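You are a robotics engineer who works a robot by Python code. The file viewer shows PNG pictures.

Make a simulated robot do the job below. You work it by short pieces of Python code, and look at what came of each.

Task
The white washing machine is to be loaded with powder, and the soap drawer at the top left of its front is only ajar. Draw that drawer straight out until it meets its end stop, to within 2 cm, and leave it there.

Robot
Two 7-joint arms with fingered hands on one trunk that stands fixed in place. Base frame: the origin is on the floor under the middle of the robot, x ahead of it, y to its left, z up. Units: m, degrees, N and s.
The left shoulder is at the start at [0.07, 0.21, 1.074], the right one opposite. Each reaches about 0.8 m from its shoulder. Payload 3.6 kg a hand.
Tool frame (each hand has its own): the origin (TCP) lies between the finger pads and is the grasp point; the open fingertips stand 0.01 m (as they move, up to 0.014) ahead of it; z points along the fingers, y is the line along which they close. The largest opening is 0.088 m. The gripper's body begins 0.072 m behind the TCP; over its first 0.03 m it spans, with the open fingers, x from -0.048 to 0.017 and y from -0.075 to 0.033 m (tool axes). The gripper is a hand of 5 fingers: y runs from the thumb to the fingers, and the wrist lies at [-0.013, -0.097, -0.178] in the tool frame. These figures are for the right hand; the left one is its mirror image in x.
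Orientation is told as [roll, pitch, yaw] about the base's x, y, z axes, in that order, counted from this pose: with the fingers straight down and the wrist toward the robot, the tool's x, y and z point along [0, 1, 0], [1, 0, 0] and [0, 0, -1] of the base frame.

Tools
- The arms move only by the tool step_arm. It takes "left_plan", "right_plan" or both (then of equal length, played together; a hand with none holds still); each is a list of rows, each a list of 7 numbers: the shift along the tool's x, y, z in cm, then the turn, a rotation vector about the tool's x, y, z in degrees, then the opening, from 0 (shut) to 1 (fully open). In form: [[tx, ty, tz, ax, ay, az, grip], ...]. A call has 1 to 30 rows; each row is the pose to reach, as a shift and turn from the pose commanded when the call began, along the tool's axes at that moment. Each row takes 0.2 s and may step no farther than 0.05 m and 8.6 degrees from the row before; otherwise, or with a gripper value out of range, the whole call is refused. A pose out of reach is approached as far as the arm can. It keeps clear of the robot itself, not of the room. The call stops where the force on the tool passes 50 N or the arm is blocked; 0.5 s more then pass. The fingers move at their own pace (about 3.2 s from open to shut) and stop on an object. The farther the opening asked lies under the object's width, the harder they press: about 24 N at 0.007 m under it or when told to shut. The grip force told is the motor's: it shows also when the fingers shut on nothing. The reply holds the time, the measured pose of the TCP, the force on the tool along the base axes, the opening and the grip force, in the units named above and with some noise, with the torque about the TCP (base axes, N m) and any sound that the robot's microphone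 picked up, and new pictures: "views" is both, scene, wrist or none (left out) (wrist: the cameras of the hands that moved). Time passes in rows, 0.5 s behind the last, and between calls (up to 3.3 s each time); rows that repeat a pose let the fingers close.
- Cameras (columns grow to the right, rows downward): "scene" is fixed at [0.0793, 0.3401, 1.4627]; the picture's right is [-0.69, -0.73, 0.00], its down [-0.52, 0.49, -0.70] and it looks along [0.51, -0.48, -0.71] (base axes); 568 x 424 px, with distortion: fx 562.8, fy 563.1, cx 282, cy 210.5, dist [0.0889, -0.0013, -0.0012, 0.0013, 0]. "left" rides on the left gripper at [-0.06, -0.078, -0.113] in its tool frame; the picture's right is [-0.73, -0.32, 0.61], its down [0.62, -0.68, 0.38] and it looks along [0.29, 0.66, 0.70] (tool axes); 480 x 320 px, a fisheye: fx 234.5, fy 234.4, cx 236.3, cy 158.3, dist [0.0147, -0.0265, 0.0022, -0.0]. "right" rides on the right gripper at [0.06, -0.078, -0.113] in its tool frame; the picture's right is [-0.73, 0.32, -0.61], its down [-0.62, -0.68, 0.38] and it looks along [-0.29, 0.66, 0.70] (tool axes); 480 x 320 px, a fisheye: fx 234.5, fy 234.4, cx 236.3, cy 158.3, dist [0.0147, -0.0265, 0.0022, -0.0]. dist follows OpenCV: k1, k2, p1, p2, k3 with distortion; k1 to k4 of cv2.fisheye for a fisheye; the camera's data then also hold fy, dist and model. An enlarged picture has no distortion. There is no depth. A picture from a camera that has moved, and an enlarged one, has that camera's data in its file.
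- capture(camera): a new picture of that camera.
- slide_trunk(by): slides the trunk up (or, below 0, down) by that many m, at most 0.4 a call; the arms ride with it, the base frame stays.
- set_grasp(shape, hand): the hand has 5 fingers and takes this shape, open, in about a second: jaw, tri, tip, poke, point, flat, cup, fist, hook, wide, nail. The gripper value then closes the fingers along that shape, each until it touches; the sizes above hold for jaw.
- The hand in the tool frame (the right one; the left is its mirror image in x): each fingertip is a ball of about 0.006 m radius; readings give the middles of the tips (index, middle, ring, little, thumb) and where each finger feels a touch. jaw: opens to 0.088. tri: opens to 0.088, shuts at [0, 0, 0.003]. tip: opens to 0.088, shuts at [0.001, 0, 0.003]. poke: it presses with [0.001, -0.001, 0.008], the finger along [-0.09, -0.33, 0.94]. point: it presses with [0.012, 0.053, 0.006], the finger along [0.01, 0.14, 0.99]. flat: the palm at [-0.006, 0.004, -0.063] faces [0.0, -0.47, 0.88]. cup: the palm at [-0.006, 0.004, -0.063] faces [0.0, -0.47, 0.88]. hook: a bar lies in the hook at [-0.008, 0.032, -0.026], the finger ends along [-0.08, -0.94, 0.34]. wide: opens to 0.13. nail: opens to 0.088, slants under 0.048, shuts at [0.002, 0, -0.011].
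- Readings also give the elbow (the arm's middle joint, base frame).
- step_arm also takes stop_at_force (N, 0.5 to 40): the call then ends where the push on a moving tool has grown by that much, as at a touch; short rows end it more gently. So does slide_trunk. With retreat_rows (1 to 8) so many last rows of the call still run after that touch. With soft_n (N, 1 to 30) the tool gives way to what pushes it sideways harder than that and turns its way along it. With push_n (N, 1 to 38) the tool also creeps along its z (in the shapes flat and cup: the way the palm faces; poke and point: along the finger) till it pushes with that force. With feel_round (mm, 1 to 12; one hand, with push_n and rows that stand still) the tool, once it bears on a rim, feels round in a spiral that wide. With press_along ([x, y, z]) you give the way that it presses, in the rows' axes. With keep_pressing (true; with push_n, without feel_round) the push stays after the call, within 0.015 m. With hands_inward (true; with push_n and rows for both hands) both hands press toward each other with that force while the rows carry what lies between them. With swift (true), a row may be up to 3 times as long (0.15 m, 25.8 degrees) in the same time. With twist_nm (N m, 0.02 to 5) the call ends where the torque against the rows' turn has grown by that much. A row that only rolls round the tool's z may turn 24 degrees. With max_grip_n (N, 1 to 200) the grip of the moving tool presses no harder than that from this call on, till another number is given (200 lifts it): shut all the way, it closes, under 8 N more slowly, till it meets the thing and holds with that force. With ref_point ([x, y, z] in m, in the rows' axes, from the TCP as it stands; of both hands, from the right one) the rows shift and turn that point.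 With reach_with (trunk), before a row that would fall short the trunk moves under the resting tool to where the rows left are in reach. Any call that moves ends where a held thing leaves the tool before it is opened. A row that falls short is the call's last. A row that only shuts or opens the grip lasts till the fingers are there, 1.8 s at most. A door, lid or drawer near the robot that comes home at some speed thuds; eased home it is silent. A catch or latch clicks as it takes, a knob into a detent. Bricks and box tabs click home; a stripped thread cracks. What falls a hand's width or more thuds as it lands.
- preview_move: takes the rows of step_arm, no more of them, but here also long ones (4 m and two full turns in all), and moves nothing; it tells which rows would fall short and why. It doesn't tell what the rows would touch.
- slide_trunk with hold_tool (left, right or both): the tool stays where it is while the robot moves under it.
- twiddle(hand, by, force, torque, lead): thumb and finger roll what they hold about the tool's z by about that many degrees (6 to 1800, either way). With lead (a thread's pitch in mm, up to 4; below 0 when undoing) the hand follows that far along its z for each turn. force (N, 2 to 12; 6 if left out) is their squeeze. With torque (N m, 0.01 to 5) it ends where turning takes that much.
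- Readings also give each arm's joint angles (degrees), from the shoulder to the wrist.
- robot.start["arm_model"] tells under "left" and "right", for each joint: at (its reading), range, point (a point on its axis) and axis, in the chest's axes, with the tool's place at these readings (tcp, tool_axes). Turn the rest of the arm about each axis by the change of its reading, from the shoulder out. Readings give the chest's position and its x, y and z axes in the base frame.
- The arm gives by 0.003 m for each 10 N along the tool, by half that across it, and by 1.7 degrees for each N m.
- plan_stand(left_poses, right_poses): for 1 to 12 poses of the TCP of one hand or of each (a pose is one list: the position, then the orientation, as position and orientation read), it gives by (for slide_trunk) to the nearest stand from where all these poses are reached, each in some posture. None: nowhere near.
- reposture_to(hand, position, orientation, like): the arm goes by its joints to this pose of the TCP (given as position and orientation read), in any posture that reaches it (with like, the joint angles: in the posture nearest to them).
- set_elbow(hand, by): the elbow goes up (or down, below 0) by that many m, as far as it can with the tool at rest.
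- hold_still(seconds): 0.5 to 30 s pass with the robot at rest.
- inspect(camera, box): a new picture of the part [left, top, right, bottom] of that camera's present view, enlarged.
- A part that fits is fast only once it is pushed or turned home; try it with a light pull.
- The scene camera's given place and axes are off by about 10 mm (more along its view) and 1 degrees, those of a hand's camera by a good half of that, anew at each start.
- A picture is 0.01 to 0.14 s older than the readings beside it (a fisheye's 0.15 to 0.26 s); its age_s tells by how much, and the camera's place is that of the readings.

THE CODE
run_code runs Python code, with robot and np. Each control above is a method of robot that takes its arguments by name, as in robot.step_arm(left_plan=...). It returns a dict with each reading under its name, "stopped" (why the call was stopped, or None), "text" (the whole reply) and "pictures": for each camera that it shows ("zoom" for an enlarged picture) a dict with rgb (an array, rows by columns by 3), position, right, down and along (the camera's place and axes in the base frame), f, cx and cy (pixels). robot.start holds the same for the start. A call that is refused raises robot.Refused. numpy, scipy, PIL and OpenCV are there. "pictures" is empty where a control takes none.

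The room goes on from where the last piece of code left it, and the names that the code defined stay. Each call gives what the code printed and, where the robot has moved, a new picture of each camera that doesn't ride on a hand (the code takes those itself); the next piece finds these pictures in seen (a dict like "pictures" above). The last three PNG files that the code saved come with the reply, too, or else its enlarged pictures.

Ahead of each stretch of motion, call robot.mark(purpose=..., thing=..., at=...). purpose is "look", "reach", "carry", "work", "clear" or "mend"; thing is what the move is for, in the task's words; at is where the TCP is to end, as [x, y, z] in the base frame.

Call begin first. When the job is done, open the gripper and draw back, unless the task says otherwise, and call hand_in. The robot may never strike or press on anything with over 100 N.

Request:
begin()

```text
The code runs in /workdir/runs/start0.
time: 0.0
left_position: [0.4989, 0.2364, 1.0169]
left_orientation: [0.0, 0.1, 0.0]
left_contact_force: [-0.6, -0.1, 0.2]
left_ft_torque: [0.0, 0.01, -0.02]
left_gripper_width: 0.0877
left_grip_force: 0.1
left_shape: jaw
left_fingertips: [[-0.0046, 0.0484, 0.0018], [0.008, 0.05, 0.0029], [0.0231, 0.0501, 0.0001], [0.0357, 0.048, -0.0157], [0.0001, -0.0499, 0.0005]]
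left_joint angles: [-26.6, 128.6, 36.3, 119.2, 89.2, -54.1, 60.4]
left_elbow: [0.1836, 0.4402, 1.244]
right_position: [0.5005, -0.207, 0.9775]
right_orientation: [0.0, 0.1, -0.1]
right_contact_force: [-0.1, 1.0, -0.6]
right_ft_torque: [-0.01, 0.02, 0.01]
right_gripper_width: 0.0878
right_grip_force: 0.2
right_shape: jaw
right_fingertips: [[0.0045, 0.0484, 0.002], [-0.0091, 0.0501, 0.0029], [-0.0236, 0.0501, -0.0007], [-0.036, 0.0479, -0.0163], [-0.0003, -0.0505, 0.0015]]
right_joint angles: [100.5, 60.0, -86.1, 121.8, -111.5, 80.9, -116.9]
right_elbow: [0.2453, -0.4633, 1.1058]
trunk travel left (down, up): [-0.609, 0.331]
chest position: [0.0023, 0.0002, 1.0735]
chest axes: [[1.0, -0.0002, -0.0024], [0.0002, 1.0, 0.0], [0.0024, 0.0, 1.0]]
at 0 s; pictures: scene
```

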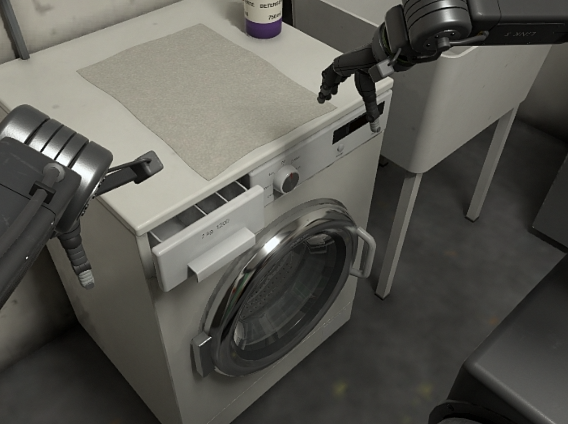

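```python
from PIL import Image
print(robot.start.keys())
print(robot.start['arm_model'])
s=robot.capture(camera='scene'); 
S=s['pictures']['scene']; print({k:v for k,v in S.items() if k!='rgb'})
z=robot.inspect(camera='scene',box=[130,160,290,300]); Z=z['pictures']['zoom']; print({k:v for k,v in Z.items() if k!='rgb'}, Z['rgb'].shape)
Image.fromarray(Z['rgb']).save('z.png')
L=robot.capture(camera='left')['pictures']['left']; R=robot.capture(camera='right')['pictures']['right']
for P in (L,R): print({k:v for k,v in P.items() if k!='rgb'})
Image.fromarray(L['rgb']).resize((960,640),Image.LANCZOS).save('l.png');Image.fromarray(R['rgb']).resize((960,640),Image.LANCZOS).save('r.png')
```

```text
dict_keys(['stopped', 'text', 'time', 'left_position', 'left_orientation', 'left_contact_force', 'left_ft_torque', 'left_gripper_width', 'left_grip_force', 'left_shape', 'left_fingertips', 'left_joint angles', 'left_elbow', 'right_position', 'right_orientation', 'right_contact_force', 'right_ft_torque', 'right_gripper_width', 'right_grip_force', 'right_shape', 'right_fingertips', 'right_joint angles', 'right_elbow', 'trunk travel left (down, up)', 'chest position', 'chest axes', 'pictures', 'arm_model'])
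{'left': {'at': [-26.59, 128.58, 36.32, 119.24, 89.2, -54.14, 60.38], 'range': [[-66.0, 170.0], [-23.0, 147.0], [-147.0, 147.0], [2.0, 144.0], [-164.0, 164.0], [-81.0, 81.0], [-172.0, 172.0]], 'point': [[0.0674, 0.1424, 0.0003], [0.0674, 0.2103, 0.0003], [0.093, 0.2822, 0.0517], [0.1796, 0.4393, 0.1732], [0.2626, 0.3883, 0.1673], [0.3961, 0.2489, 0.1229], [0.4293, 0.2489, 0.0791]], 'axis': [[0.0, -1.0, 0.0], [0.8953, 0.0, -0.4454], [-0.2778, -0.7817, -0.5584], [0.2498, 0.5025, -0.8277], [-0.6737, 0.7042, 0.2241], [-0.6919, -0.4946, -0.526], [-0.605, -0.0004, 0.7962]], 'slides': [False, False, False, False, False, False, False], 'tcp': [0.4937, 0.2363, -0.0545], 'tool_axes': [[-0.0006, 1.0, 0.0001], [1.0, 0.0006, 0.004], [0.004, 0.0001, -1.0]]}, 'right': {'at': [100.52, 60.02, -86.07, 121.84, -111.47, 80.9, -116.9], 'range': [[-66.0, 170.0], [-23.0, 147.0], [-147.0, 147.0], [2.0, 144.0], [-164.0, 164.0], [-81.0, 81.0], [-172.0, 172.0]], 'point': [[0.0674, -0.1424, 0.0003], [0.0674, -0.2103, 0.0003], [0.1126, -0.29, 0.0088], [0.2424, -0.4615, 0.0353], [0.3095, -0.3932, 0.0545], [0.3989, -0.2189, 0.0831], [0.4322, -0.2189, 0.0393]], 'axis': [[0.0, -1.0, 0.0], [0.185, 0.0, -0.9827], [0.4911, -0.8662, 0.0924], [-0.2429, -0.0343, 0.9694], [0.4516, 0.8805, 0.1443], [-0.71, 0.4526, -0.5394], [0.6049, -0.0001, -0.7963]], 'slides': [False, False, False, False, False, False, False], 'tcp': [0.4965, -0.2063, -0.0944], 'tool_axes': [[0.0002, 1.0, 0.0], [1.0, -0.0002, 0.0039], [0.0039, 0.0, -1.0]]}}
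{'position': array([0.0793, 0.3401, 1.4627]), 'right': array([-0.6863, -0.7273,  0.    ]), 'down': array([-0.517 ,  0.4879, -0.7034]), 'along': array([ 0.5115, -0.4827, -0.7108]), 'f': 562.8, 'cx': 282.0, 'cy': 210.5, 'fy': 563.1, 'dist': array([ 0.0889, -0.0013, -0.0012,  0.0013,  0.    ]), 'model': 'radial', 'age_s': 0.047}
{'position': array([0.0793, 0.3401, 1.4627]), 'right': array([-0.6863, -0.7273,  0.    ]), 'down': array([-0.517 ,  0.4879, -0.7034]), 'along': array([ 0.5115, -0.4827, -0.7108]), 'f': 1696.1, 'cx': 499.6, 'cy': 151.9, 'age_s': 0.047} (421, 568, 3)
{'position': array([0.4208, 0.1759, 1.1293]), 'right': array([-0.3238, -0.7261, -0.6067]), 'down': array([-0.6822,  0.6234, -0.382 ]), 'along': array([ 0.6556,  0.2902, -0.6972]), 'f': 234.5, 'cx': 236.3, 'cy': 158.3, 'fy': 234.4, 'dist': array([ 0.0147, -0.0265,  0.0022, -0.    ]), 'model': 'fisheye', 'age_s': 0.247}
{'position': array([ 0.4248, -0.1468,  1.0913]), 'right': array([ 0.3227, -0.7256,  0.6078]), 'down': array([-0.6813, -0.6238, -0.3829]), 'along': array([ 0.657 , -0.2906, -0.6957]), 'f': 234.5, 'cx': 236.3, 'cy': 158.3, 'fy': 234.4, 'dist': array([ 0.0147, -0.0265,  0.0022, -0.    ]), 'model': 'fisheye', 'age_s': 0.245}
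at 0 s; pictures: z.png, l.png, r.png
```

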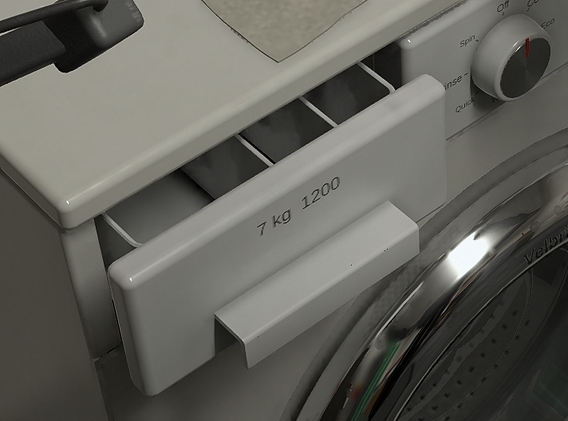

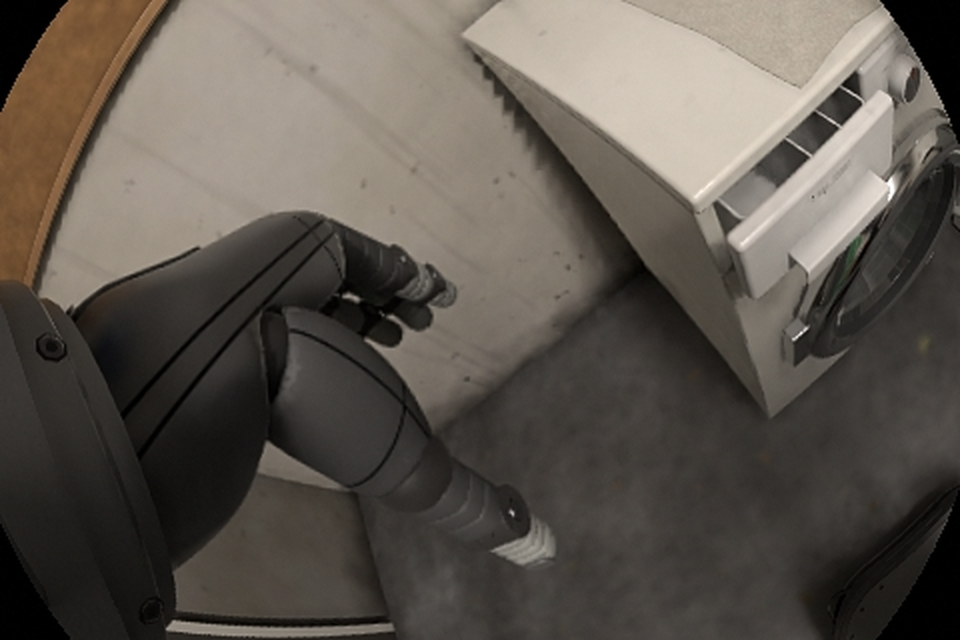

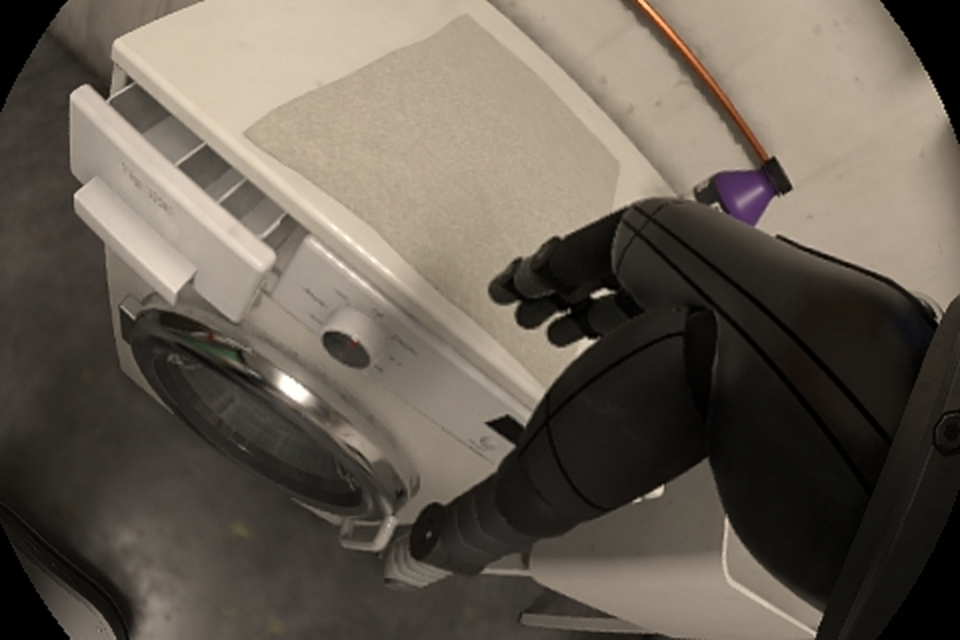

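```python
def zoom(cam,box,name,scale=2):
    Z=robot.inspect(camera=cam,box=box)['pictures']['zoom']
    im=Image.fromarray(Z['rgb']); im.resize((im.width*scale,im.height*scale),Image.LANCZOS).save(name)
    print(name,Z['rgb'].shape,{k:v for k,v in Z.items() if k!='rgb'})
    return Z
ZS=zoom('scene',[130,165,280,300],'zs.png')
ZL=zoom('left',[335,30,465,160],'zl.png')
ZR=zoom('right',[25,10,175,170],'zr.png')
```

```text
zs.png (421, 568, 3) {'position': array([0.0793, 0.3401, 1.4627]), 'right': array([-0.6863, -0.7273,  0.    ]), 'down': array([-0.517 ,  0.4879, -0.7034]), 'along': array([ 0.5115, -0.4827, -0.7108]), 'f': 1759.1, 'cx': 523.2, 'cy': 141.9, 'age_s': 0.047}
zl.png (480, 480, 3) {'position': array([0.4208, 0.1759, 1.1293]), 'right': array([-0.3238, -0.7261, -0.6067]), 'down': array([-0.6822,  0.6234, -0.382 ]), 'along': array([ 0.6556,  0.2902, -0.6972]), 'f': 222.7, 'cx': 2.3, 'cy': 477.3, 'age_s': 0.247}
zr.png (480, 480, 3) {'position': array([ 0.4248, -0.1468,  1.0913]), 'right': array([ 0.3227, -0.7256,  0.6078]), 'down': array([-0.6813, -0.6238, -0.3829]), 'along': array([ 0.657 , -0.2906, -0.6957]), 'f': 216.7, 'cx': 464.4, 'cy': 464.4, 'age_s': 0.245}
at 0 s; pictures: zs.png, zl.png, zr.png
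```

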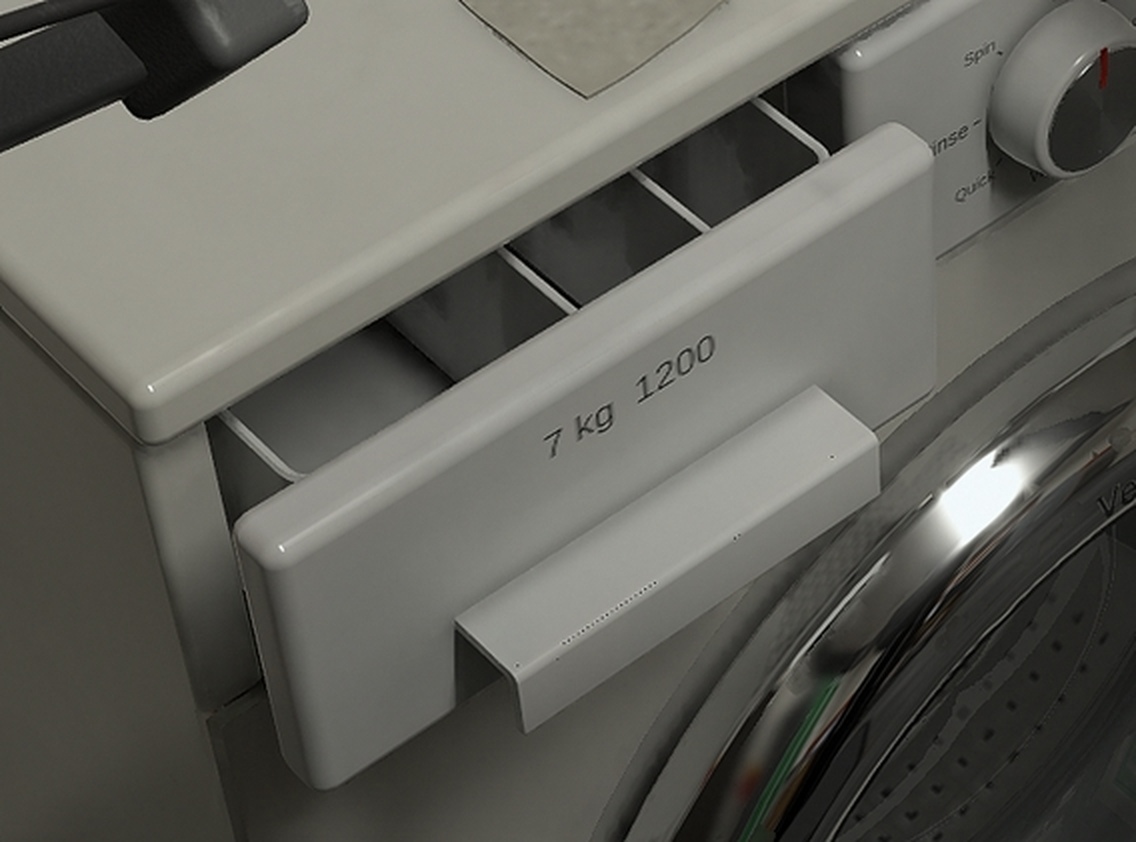

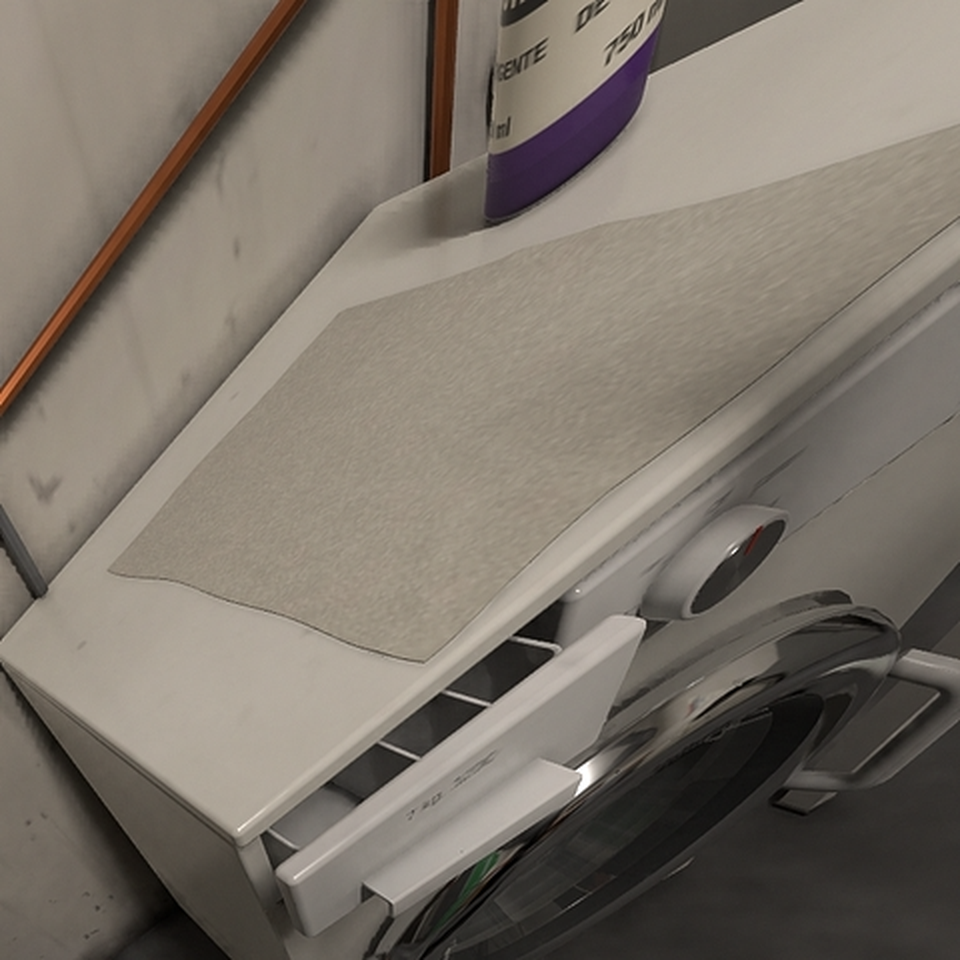

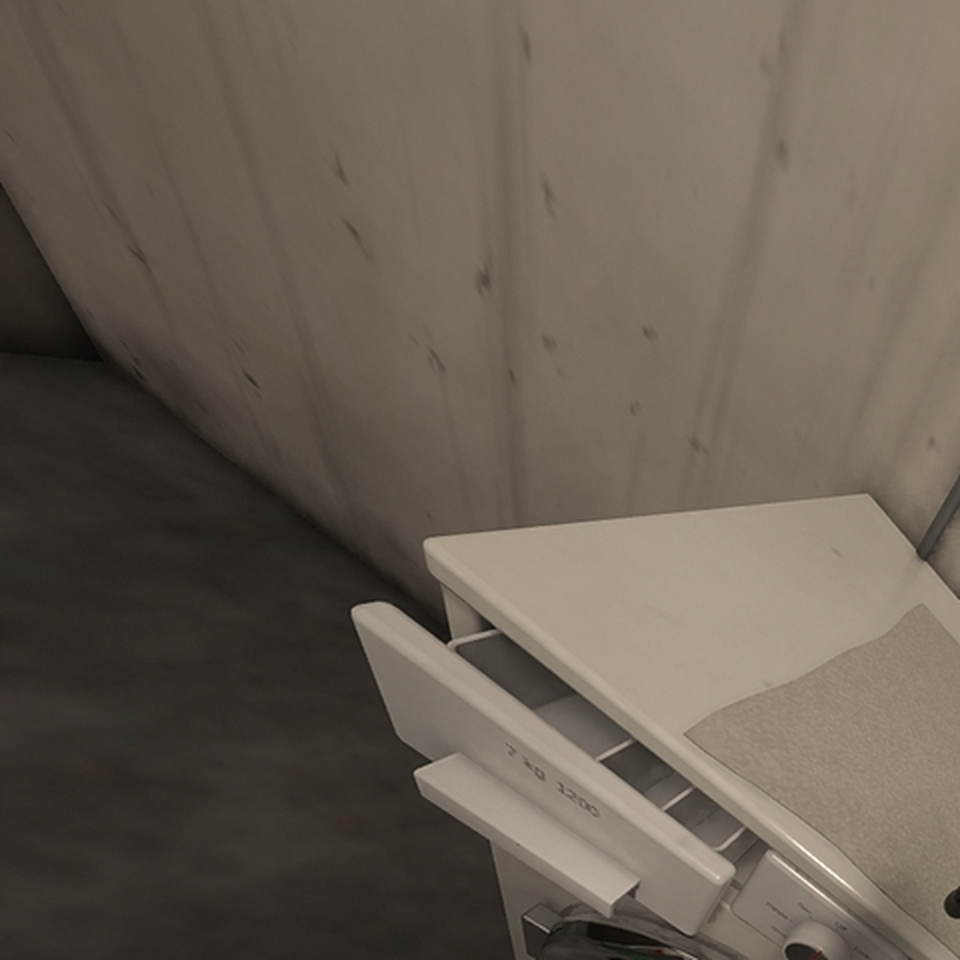

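```python
def ray(P,u,v,scale=2):
    u=(u+0.5)/scale-0.5; v=(v+0.5)/scale-0.5
    d=P['along']+P['right']*(u-P['cx'])/P['f']+P['down']*(v-P['cy'])/P['f']
    return np.array(P['position']),d/np.linalg.norm(d)
def tri(rays):
    A=np.zeros((3,3));b=np.zeros(3)
    for o,d in rays:
        M=np.eye(3)-np.outer(d,d);A+=M;b+=M@o
    p=np.linalg.solve(A,b)
    return p,[float(np.linalg.norm(np.cross(p-o,d))) for o,d in rays]
pts={
'h_root_L':[(456,621),(361,883),(458,752)],
'h_root_R':[(815,384),(538,758),(640,881)],
'h_bot_L':[(526,734),(393,917),(421,795)],
'h_bot_R':[(879,491),(576,795),(611,913)],
'h_top_L':[(518,677),(389,903),(414,773)],
'h_top_R':[(877,434),(581,772),(609,903)],
'cloth':[(587,98),(425,662),(683,735)],
'cloth2':[None,(107,570),(922,604)],
'7':[(553,443),(411,812),(511,750)],
'p_top_L':[(270,560),(290,880),(353,610)],
'p_top_R':[(930,145),(645,620),(732,877)],
'p_bot_L':[(325,790),(310,937),(398,737)],
'p_bot_R':[(935,392),(598,738),(693,935)],
'top_corner':[(145,400),(238,832),(426,542)],
'top_back':[None,(0,645),(868,494)],
}
W={}
for k,v in pts.items():
    rs=[ray(P,*uv) for P,uv in zip((ZS,ZL,ZR),v) if uv]
    p,e=tri(rs); W[k]=p
    print(k,p.round(4),np.round(e,4), tri(rs[-2:])[0].round(4))
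```

```text
h_root_L [0.5847 0.0563 0.7722] [0.0084 0.0054 0.0042] [0.5803 0.0523 0.7746]
h_root_R [ 0.586  -0.0641  0.7706] [0.0086 0.0047 0.0047] [ 0.5821 -0.0673  0.7719]
h_bot_L [0.5595 0.0556 0.7499] [0.009  0.0055 0.0051] [0.5552 0.0513 0.7528]
h_bot_R [ 0.5613 -0.0638  0.7504] [0.0082 0.0057 0.003 ] [ 0.5578 -0.0672  0.7534]
h_top_L [0.5605 0.0558 0.771 ] [0.0081 0.0043 0.0056] [0.5567 0.0522 0.7725]
h_top_R [ 0.5607 -0.0632  0.7724] [0.0079 0.0041 0.0053] [ 0.5573 -0.0664  0.7738]
cloth [ 0.6388 -0.0362  0.8561] [0.0073 0.0052 0.0027] [ 0.6342 -0.0389  0.8576]
cloth2 [ 1.0443 -0.045   0.8643] [0.0039 0.0039] [ 1.0443 -0.045   0.8643]
7 [0.5845 0.0211 0.8134] [0.0079 0.0053 0.0042] [0.5803 0.0173 0.8158]
p_top_L [0.5873 0.0998 0.8291] [0.0085 0.006  0.0051] [0.5824 0.0949 0.8319]
p_top_R [ 0.5934 -0.1115  0.8251] [0.0067 0.0061 0.0027] [ 0.5902 -0.114   0.8271]
p_bot_L [0.5869 0.0991 0.7386] [0.0096 0.0061 0.0053] [0.5817 0.0942 0.7422]
p_bot_R [ 0.5897 -0.1104  0.735 ] [0.0093 0.0065 0.0034] [ 0.5855 -0.1138  0.7396]
top_corner [0.6275 0.1028 0.8549] [0.0082 0.0066 0.003 ] [0.6217 0.0979 0.858 ]
top_back [1.1245 0.0913 0.8715] [0.0052 0.0052] [1.1245 0.0913 0.8715]
at 0 s; pictures: none, as the robot has not moved
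```

```python
from scipy.spatial.transform import Rotation as Rot
from PIL import ImageDraw
R0=np.array([[0,1,0],[1,0,0],[0,0,-1.]]).T
def Rm(o): return Rot.from_euler('xyz',o,degrees=True).as_matrix()@R0
def eul(R): return Rot.from_matrix(R@R0.T).as_euler('xyz',degrees=True)
def tips(st,h): return np.array(st[h+'_position'])+np.array(st[h+'_fingertips'])@Rm(st[h+'_orientation']).T
def proj(P,p,scale=2):
    d=np.array(p)-P['position']; z=d@P['along']
    return ((P['cx']+P['f']*(d@P['right'])/z+0.5)*scale-0.5,(P['cy']+P['f']*(d@P['down'])/z+0.5)*scale-0.5,P['f']*scale/z)
def over(P,name,ps,r=0.006,scale=2):
    im=Image.open(name).convert('RGB');d=ImageDraw.Draw(im)
    for p in ps:
        u,v,k=proj(P,p,scale); d.ellipse([u-k*r,v-k*r,u+k*r,v+k*r],outline='red')
    im.save(name)
st=robot.start
A=zoom('scene',[300,60,400,140],'a.png'); over(A,'a.png',tips(st,'right'))
B=zoom('scene',[40,230,130,300],'b.png'); over(B,'b.png',tips(st,'left'))
C=zoom('right',[180,110,330,305],'c.png'); over(C,'c.png',tips(st,'right'))
```

```text
a.png (421, 568, 3) {'position': array([0.0793, 0.3401, 1.4627]), 'right': array([-0.6863, -0.7273,  0.    ]), 'down': array([-0.517 ,  0.4879, -0.7034]), 'along': array([ 0.5115, -0.4827, -0.7108]), 'f': 2988.5, 'cx': -74.8, 'cy': 792.6, 'age_s': 0.047}
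b.png (421, 568, 3) {'position': array([0.0793, 0.3401, 1.4627]), 'right': array([-0.6863, -0.7273,  0.    ]), 'down': array([-0.517 ,  0.4879, -0.7034]), 'along': array([ 0.5115, -0.4827, -0.7108]), 'f': 3408.0, 'cx': 1463.0, 'cy': -116.9, 'age_s': 0.047}
c.png (480, 480, 3) {'position': array([ 0.4248, -0.1468,  1.0913]), 'right': array([ 0.3227, -0.7256,  0.6078]), 'down': array([-0.6813, -0.6238, -0.3829]), 'along': array([ 0.657 , -0.2906, -0.6957]), 'f': 482.9, 'cx': 189.1, 'cy': 106.3, 'age_s': 0.245}
at 0 s; pictures: a.png, b.png, c.png
```

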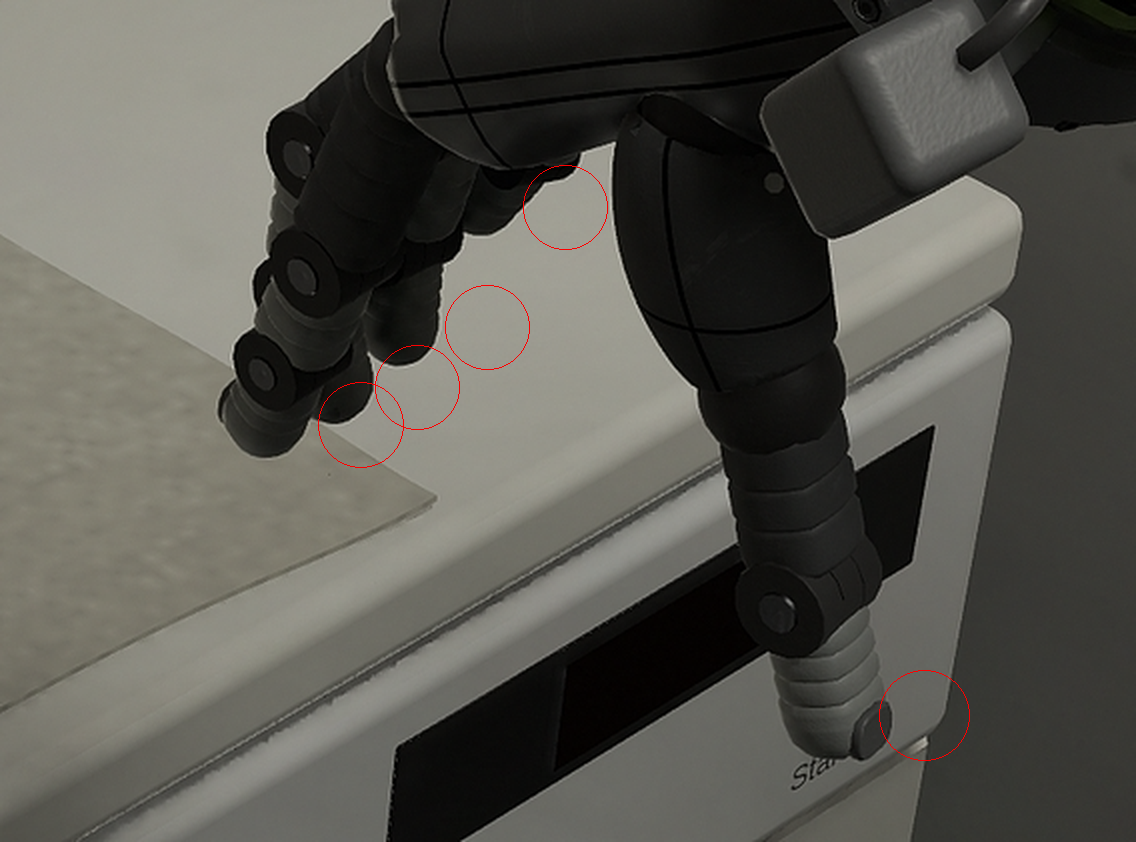

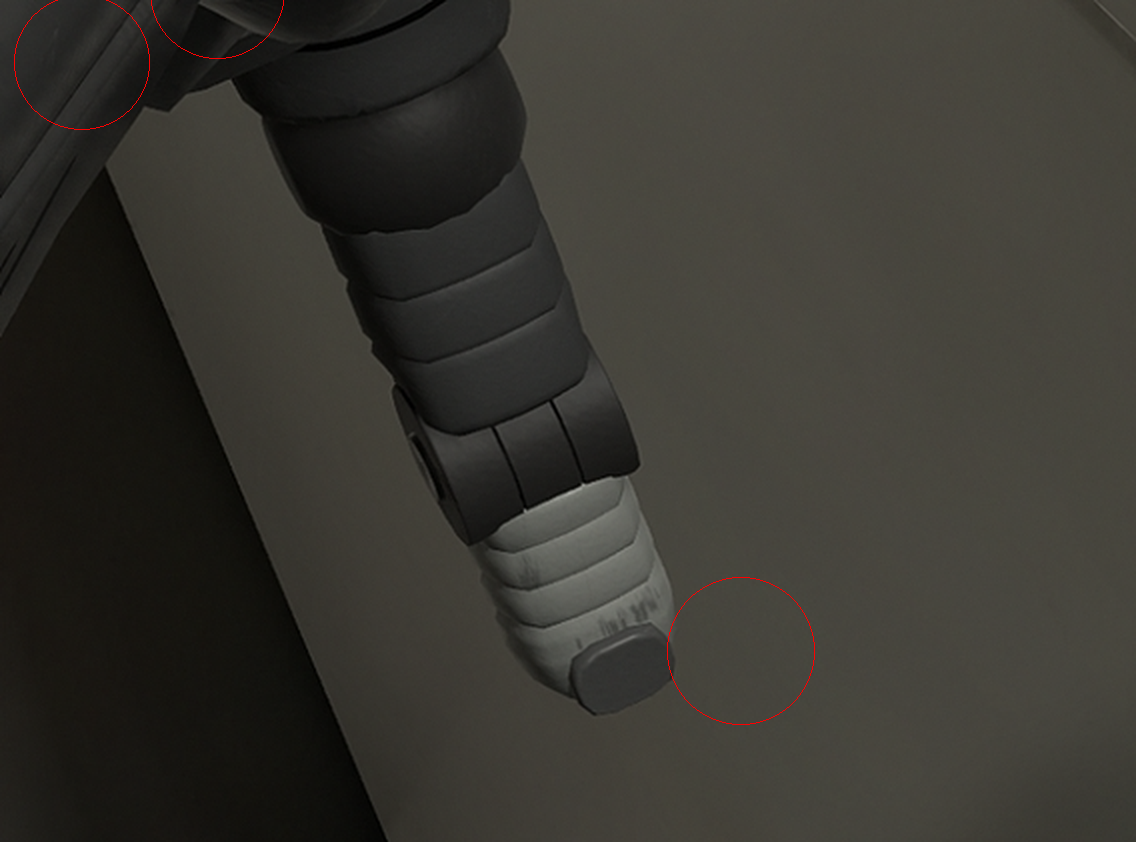

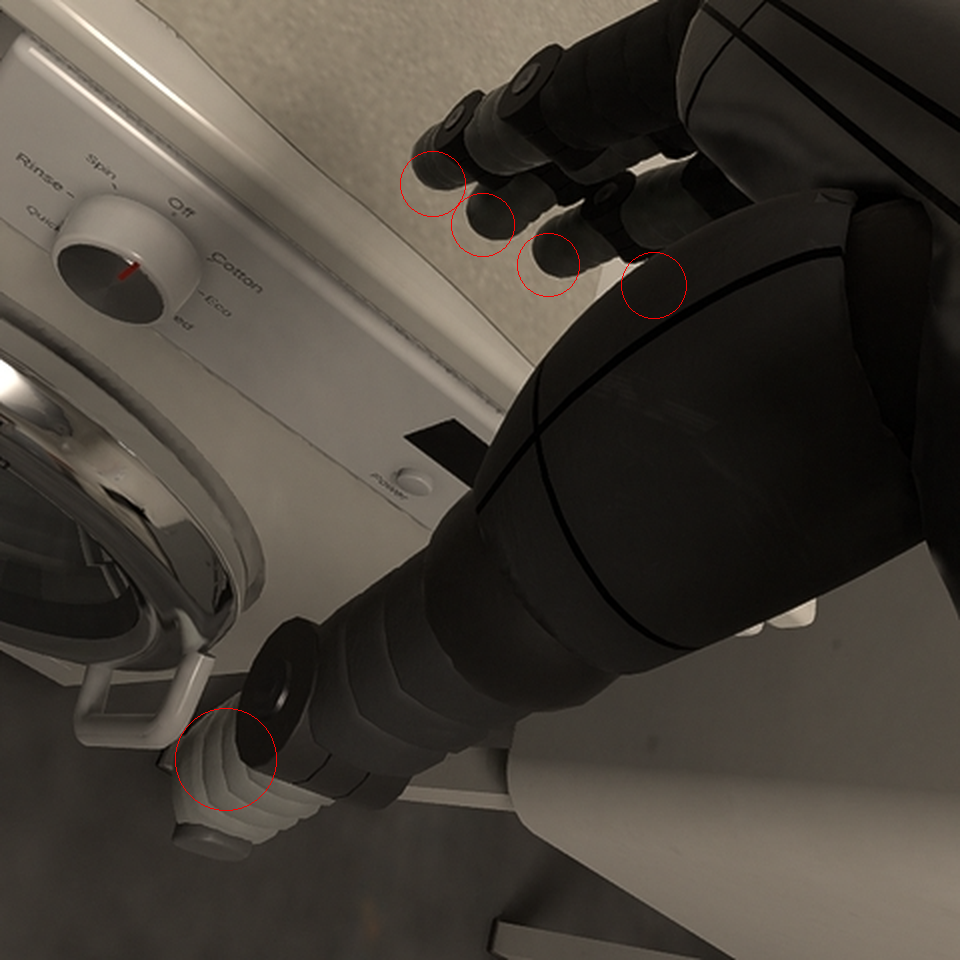

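```python
D=zoom('left',[170,110,300,295],'d.png'); over(D,'d.png',tips(st,'left'))
E=zoom('scene',[170,225,260,295],'e.png')
F=zoom('scene',[0,0,568,424],'f.png')
```

```text
d.png (480, 480, 3) {'position': array([0.4208, 0.1759, 1.1293]), 'right': array([-0.3238, -0.7261, -0.6067]), 'down': array([-0.6822,  0.6234, -0.382 ]), 'along': array([ 0.6556,  0.2902, -0.6972]), 'f': 536.5, 'cx': 243.4, 'cy': 114.9, 'age_s': 0.247}
e.png (421, 568, 3) {'position': array([0.0793, 0.3401, 1.4627]), 'right': array([-0.6863, -0.7273,  0.    ]), 'down': array([-0.517 ,  0.4879, -0.7034]), 'along': array([ 0.5115, -0.4827, -0.7108]), 'f': 3392.3, 'cx': 686.6, 'cy': -87.1, 'age_s': 0.047}
f.png (421, 568, 3) {'position': array([0.0793, 0.3401, 1.4627]), 'right': array([-0.6863, -0.7273,  0.    ]), 'down': array([-0.517 ,  0.4879, -0.7034]), 'along': array([ 0.5115, -0.4827, -0.7108]), 'f': 566.2, 'cx': 282.5, 'cy': 208.8, 'age_s': 0.047}
at 0 s; pictures: d.png, e.png, f.png
```

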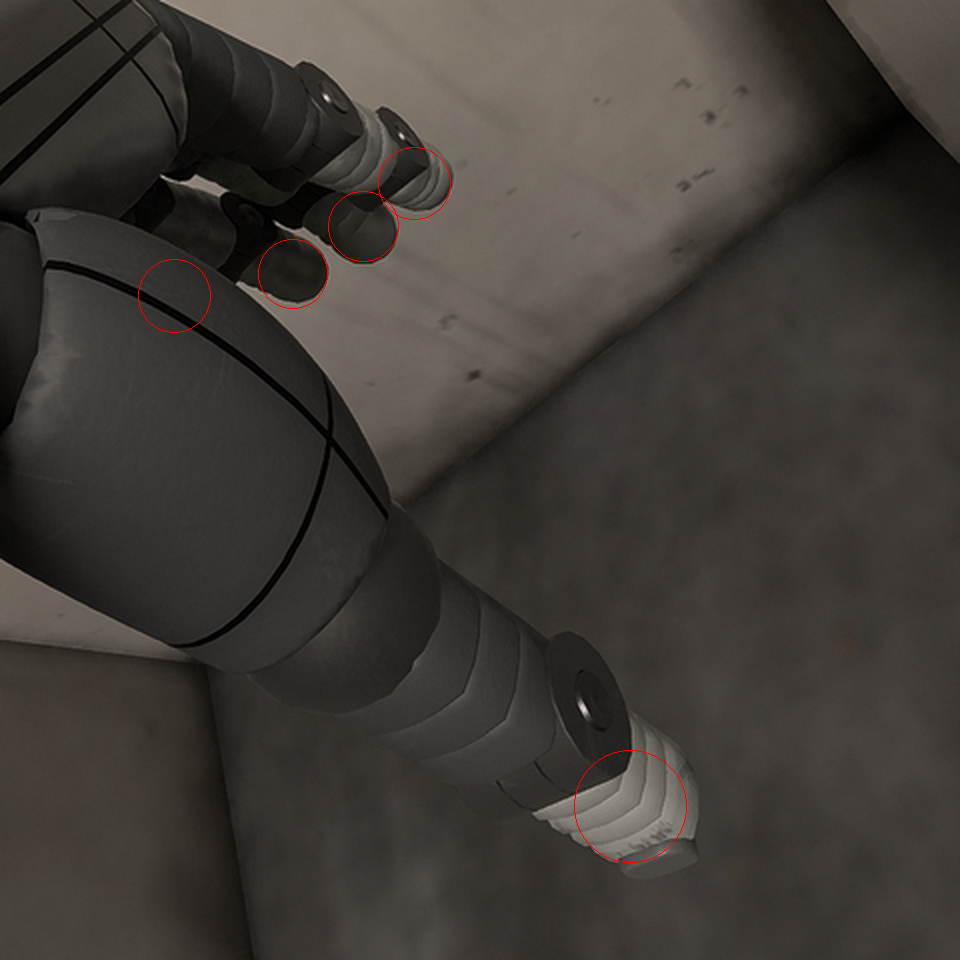

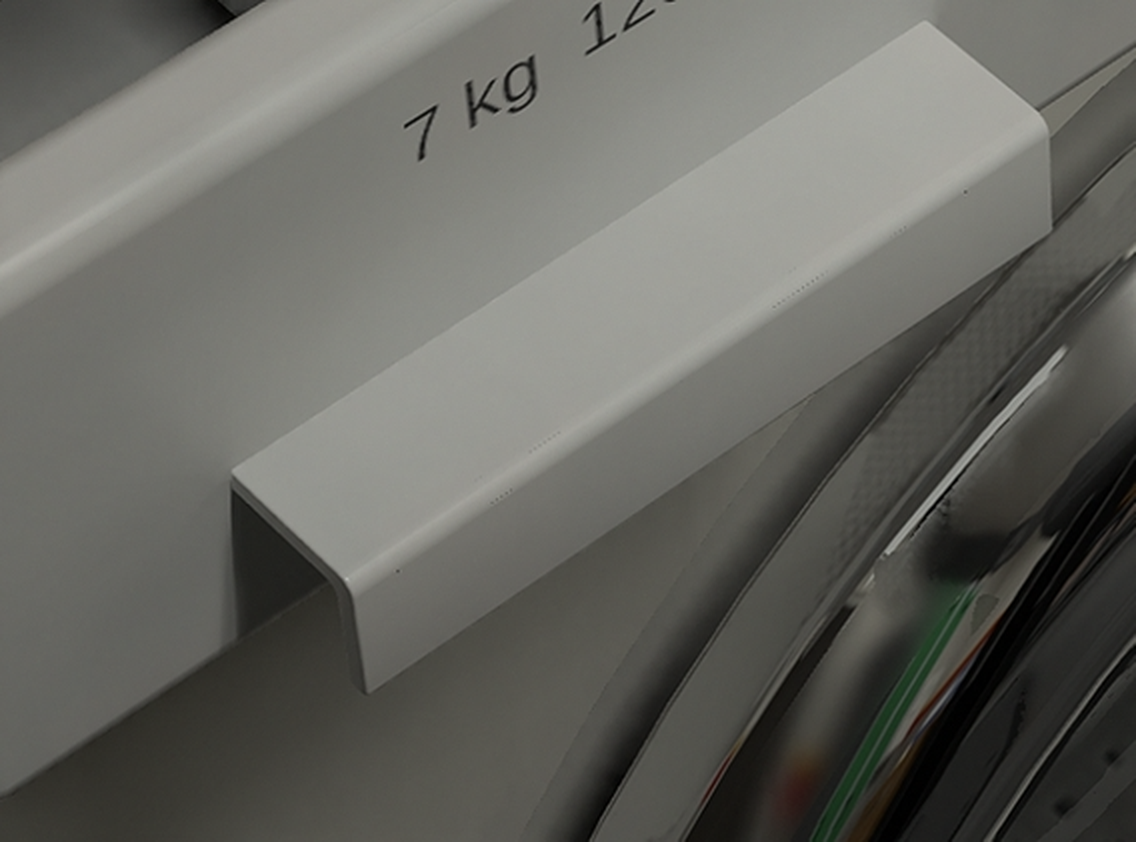

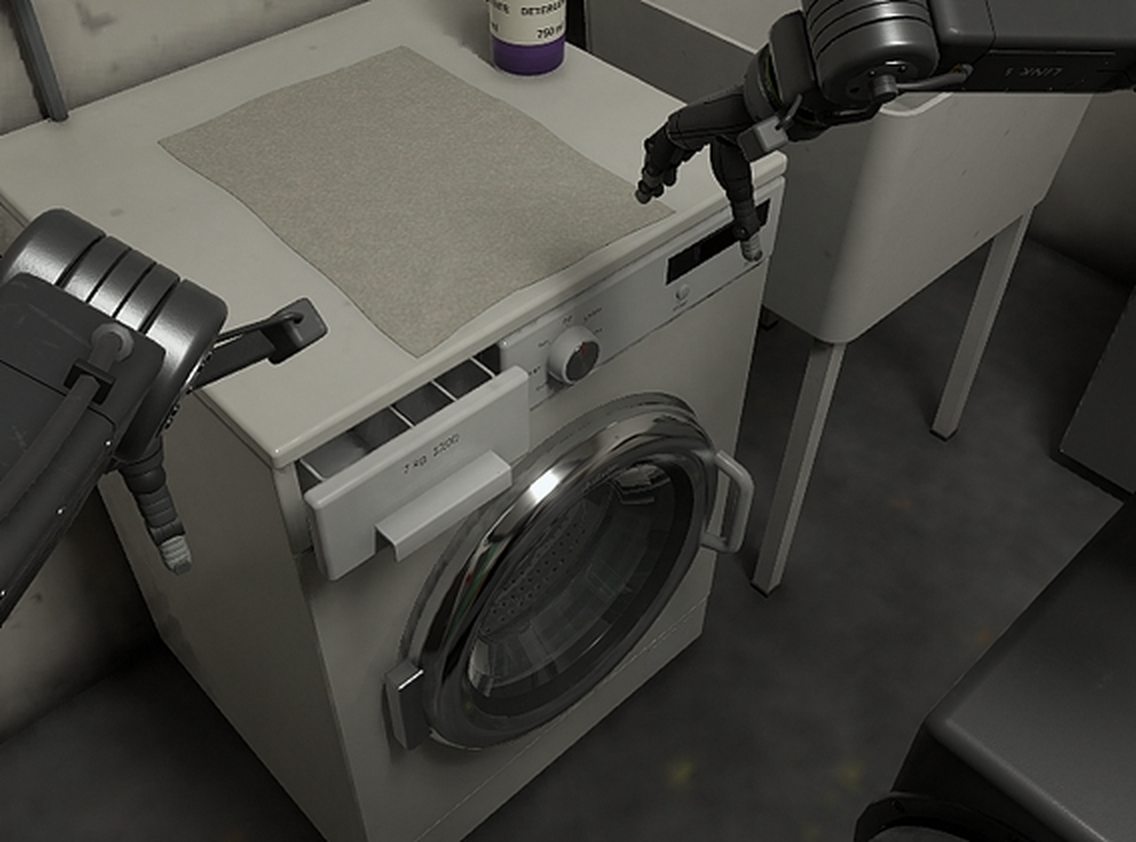

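```python
from scipy.optimize import least_squares
obs=[]
for k,v in pts.items():
    w=1.5 if k.startswith('h_root') or k.startswith('h_bot') or k in('cloth','7','cloth2') else 5
    for c,P,uv in zip('slr',(ZS,ZL,ZR),v):
        if uv: obs.append((k,c,P,uv,w*(1.5 if c=='s' else 1)))
obs+=[('cloth2','s',F,(159,143),1.5),('cloth3','s',F,(400,45),2),('cloth3','l',ZL,(340,312),2),
 ('disp_tl','s',A,(397,746),4),('disp_tl','r',C,(453,418),2),('disp_bl','s',F,(668,285),2),('disp_bl','r',C,(404,436),2),
 ('knob','s',ZS,(1103,68),3),('knob','l',ZL,(755,541),2),('knob','r',C,(128,271),2),
 ('div1','s',ZS,(225,412),30),('div1','l',ZL,(270,831),30),
 ('p_backL','s',ZS,(238,522),5),('p_backL','l',ZL,(277,868),3),('p_backL','r',ZR,(381,602),3),
 ('p_backR','s',ZS,(892,122),5),('p_backR','l',ZL,(613,613),3)]
tl,tr=tips(st,'left'),tips(st,'right')
known=[(tr[0],'s',A,(266,416),8),(tr[1],'s',A,(335,385),8),(tr[2],'s',A,(402,327),8),(tr[4],'s',A,(833,713),8),(tl[4],'s',B,(592,635),14),
 (tr[0],'r',C,(441,162),6),(tr[1],'r',C,(494,211),6),(tr[2],'r',C,(560,250),6),(tr[4],'r',C,(232,785),14),
 (tl[0],'l',D,(419,178),6),(tl[1],'l',D,(365,230),6),(tl[2],'l',D,(295,270),6),(tl[4],'l',D,(636,803),14)]
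names=sorted({o[0] for o in obs})
X0=np.array([tri([ray(o[2],*o[3]) for o in obs if o[0]==n])[0] for n in names])
def corr(P,c):
    M=np.array([P['right'],P['down'],P['along']]).T
    M2=M@Rot.from_rotvec(c[3:],degrees=True).as_matrix()
    Q=dict(P);Q['position']=P['position']+M@c[:3];Q['right'],Q['down'],Q['along']=M2.T;return Q
def unpack(x): return dict(zip('slr',x[:18].reshape(3,6))),dict(zip(names,x[18:].reshape(-1,3)))
def res(x):
    cs,X=unpack(x);r=[]
    for k,c,P,uv,w in obs: r+=list((np.array(proj(corr(P,cs[c]),X[k])[:2])-uv)/w)
    for p,c,P,uv,w in known: r+=list((np.array(proj(corr(P,cs[c]),p)[:2])-uv)/w)
    r+=list(cs['s']/[.007,.007,.012,.7,.7,.7])
    for c in 'lr': r+=list(cs[c]/[.004,.004,.006,.45,.45,.45])
    for a,b in (('h_root_L','h_root_R'),('h_bot_L','h_bot_R'),('cloth','cloth2'),('cloth','cloth3')): r.append((X[a][2]-X[b][2])/0.001)
    return np.array(r)
sol=least_squares(res,np.r_[np.zeros(18),X0.ravel()],x_scale='jac',loss='soft_l1')
CS,X=unpack(sol.x);print(sol.cost,len(sol.fun));
for c in CS: print(c,CS[c].round(4))
for n in names: print(n,X[n].round(4))
def onz(P,uv,z,c):
    o,d=ray(corr(P,CS[c]),*uv);return o+d*(z-o[2])/d[2]
zt=X['cloth'][2]-0.002
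a=onz(ZS,(160,443),zt-0.02,'s');b=onz(A,(985,303),zt-0.02,'s');print('front edge',a,b,np.degrees(np.arctan2(b[0]-a[0],a[1]-b[1])))
a=onz(ZR,(432,538),zt,'r');b=onz(ZR,(866,494),zt,'r');print('side',a,b,np.degrees(np.arctan2(b[1]-a[1],b[0]-a[0])))
a=onz(E,(233,472),X['h_root_L'][2],'s');b=onz(E,(925,20),X['h_root_L'][2],'s');print('handle',a,b,np.degrees(np.arctan2(b[0]-a[0],a[1]-b[1])))
```

```text
13.847101017836081 168
s [ 0.0053  0.002   0.0017  0.0831  0.5338 -0.256 ]
l [ 0.      0.0005 -0.0007  0.0345 -0.1129  0.1781]
r [-3.000e-04  4.000e-04  8.000e-03 -7.830e-01 -1.872e-01  6.081e-01]
7 [0.5842 0.0144 0.808 ]
cloth [ 0.6382 -0.0435  0.8515]
cloth2 [ 1.0631 -0.0532  0.8515]
cloth3 [ 1.0625 -0.3558  0.8516]
disp_bl [ 0.6249 -0.3296  0.7795]
disp_tl [ 0.6261 -0.3301  0.8091]
div1 [0.6155 0.0834 0.8454]
h_bot_L [0.559  0.0497 0.7447]
h_bot_R [ 0.5596 -0.0708  0.7448]
h_root_L [0.5846 0.0498 0.7669]
h_root_R [ 0.5845 -0.0703  0.7668]
h_top_L [0.5599 0.0495 0.7663]
h_top_R [ 0.5593 -0.0694  0.7679]
knob [ 0.6037 -0.1967  0.7919]
p_backL [0.6007 0.0931 0.8253]
p_backR [ 0.6022 -0.1155  0.8233]
p_bot_L [0.587  0.0933 0.7334]
p_bot_R [ 0.5868 -0.1165  0.7309]
p_top_L [0.5882 0.0935 0.823 ]
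p_top_R [ 0.5911 -0.1188  0.8204]
top_back [1.1564 0.0878 0.8564]
top_corner [0.6292 0.0962 0.8485]
front edge [0.63157564 0.0942909  0.82949908] [ 0.62670918 -0.49231762  0.82949908] -0.47531075971757036
side [0.63377633 0.09732066 0.84949908] [1.17708895 0.09589467 0.84949908] -0.15037918905546344
handle [0.58511162 0.04939216 0.76685702] [ 0.58471438 -0.07020253  0.76685702] -0.1903077862821161
at 0 s; pictures: none, as the robot has not moved
```

```python
def rel(p0,Ra,p,Rb,g):
    return list(Ra.T@(np.array(p)-p0)*100)+list(Rot.from_matrix(Ra.T@Rb).as_rotvec(degrees=True))+[g]
def Rup(pitch,yaw=0):
    a=np.radians(pitch)
    M=np.array([[0,-1,0],[np.sin(a),0,-np.cos(a)],[np.cos(a),0,np.sin(a)]]).T
    return Rot.from_euler('z',yaw,degrees=True).as_matrix()@M
hax=np.array([0,0.605,0.796]);hax/=np.linalg.norm(hax)
p0=np.array(st['right_position']);Ra=Rm(st['right_orientation'])
def roll_path(Ra,Rb,s,sign=1):
    # roll about the hand's axis, with the remaining turn spread over the way
    Rr=Ra@Rot.from_rotvec(hax*np.pi*sign).as_matrix()
    w=Rot.from_matrix(Rb@Rr.T).as_rotvec()
    return Rot.from_rotvec(w*s).as_matrix()@Ra@Rot.from_rotvec(hax*np.pi*s*sign).as_matrix()
for pitch,yaw in((20,0),(10,0),(10,10)):
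    Rb=Rup(pitch,yaw);pb=np.array([0.53,-0.02,0.74])
    rows=[rel(p0,Ra,p0+(pb-p0)*s,roll_path(Ra,Rb,s),1) for s in np.linspace(0,1,9)[1:]]
    rows+=[rel(p0,Ra,p,Rb,1) for p in ([0.575,-0.02,0.74],[0.575,-0.02,0.77],[0.52,-0.02,0.77],[0.47,-0.02,0.77],[0.44,-0.02,0.77],[0.41,-0.02,0.77],[0.38,-0.02,0.77],[0.35,-0.02,0.77])]
    r=robot.preview_move(right_plan=rows);print(pitch,yaw,r['text'],'\n')
    print(robot.plan_stand(right_poses=[[x,-0.02,0.77]+list(eul(Rb)) for x in (0.575,0.5,0.44,0.39)])['text'],'\n')
```

```text
20 0 right hand would fall short: row 5, 6, 7, 8, 9, 10, 11, 12, 13, 14, 15, 16 (row 5: joint 3, 5 at its end (1 is at the shoulder); short by 0.007 m and 4.0 degrees; another posture of the arm reaches the last pose; with reach_with the robot looks for a place from which the rows are in reach)
right fingertips at the last pose, as now bent (base frame): [[0.368, -0.025, 0.724], [0.37, -0.01, 0.724], [0.367, 0.003, 0.723], [0.351, 0.016, 0.719], [0.333, -0.02, 0.817]] 

by: 0.0 

10 0 right hand would fall short: row 12, 13, 14, 15, 16 (row 12: joint 3, 6 at its end (1 is at the shoulder); short by 0.05 m and 0.0 degrees; another posture of the arm reaches the last pose; with reach_with the robot looks for a place from which the rows are in reach)
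right fingertips at the last pose, as now bent (base frame): [[0.36, -0.025, 0.722], [0.361, -0.011, 0.721], [0.358, 0.003, 0.72], [0.342, 0.016, 0.719], [0.342, -0.02, 0.819]] 

by: 0.0 

10 10 right hand would fall short: row 5, 6, 7, 8, 9, 10, 11, 12, 13, 14, 15, 16 (row 5: joint 5 at its end (1 is at the shoulder); short by 0.01 m and 6.0 degrees; another posture of the arm reaches the last pose; with reach_with the robot looks for a place from which the rows are in reach)
right fingertips at the last pose, as now bent (base frame): [[0.361, -0.023, 0.722], [0.36, -0.009, 0.721], [0.354, 0.005, 0.72], [0.336, 0.015, 0.719], [0.342, -0.021, 0.819]] 

by: 0.0
at 0 s; pictures: scene
```

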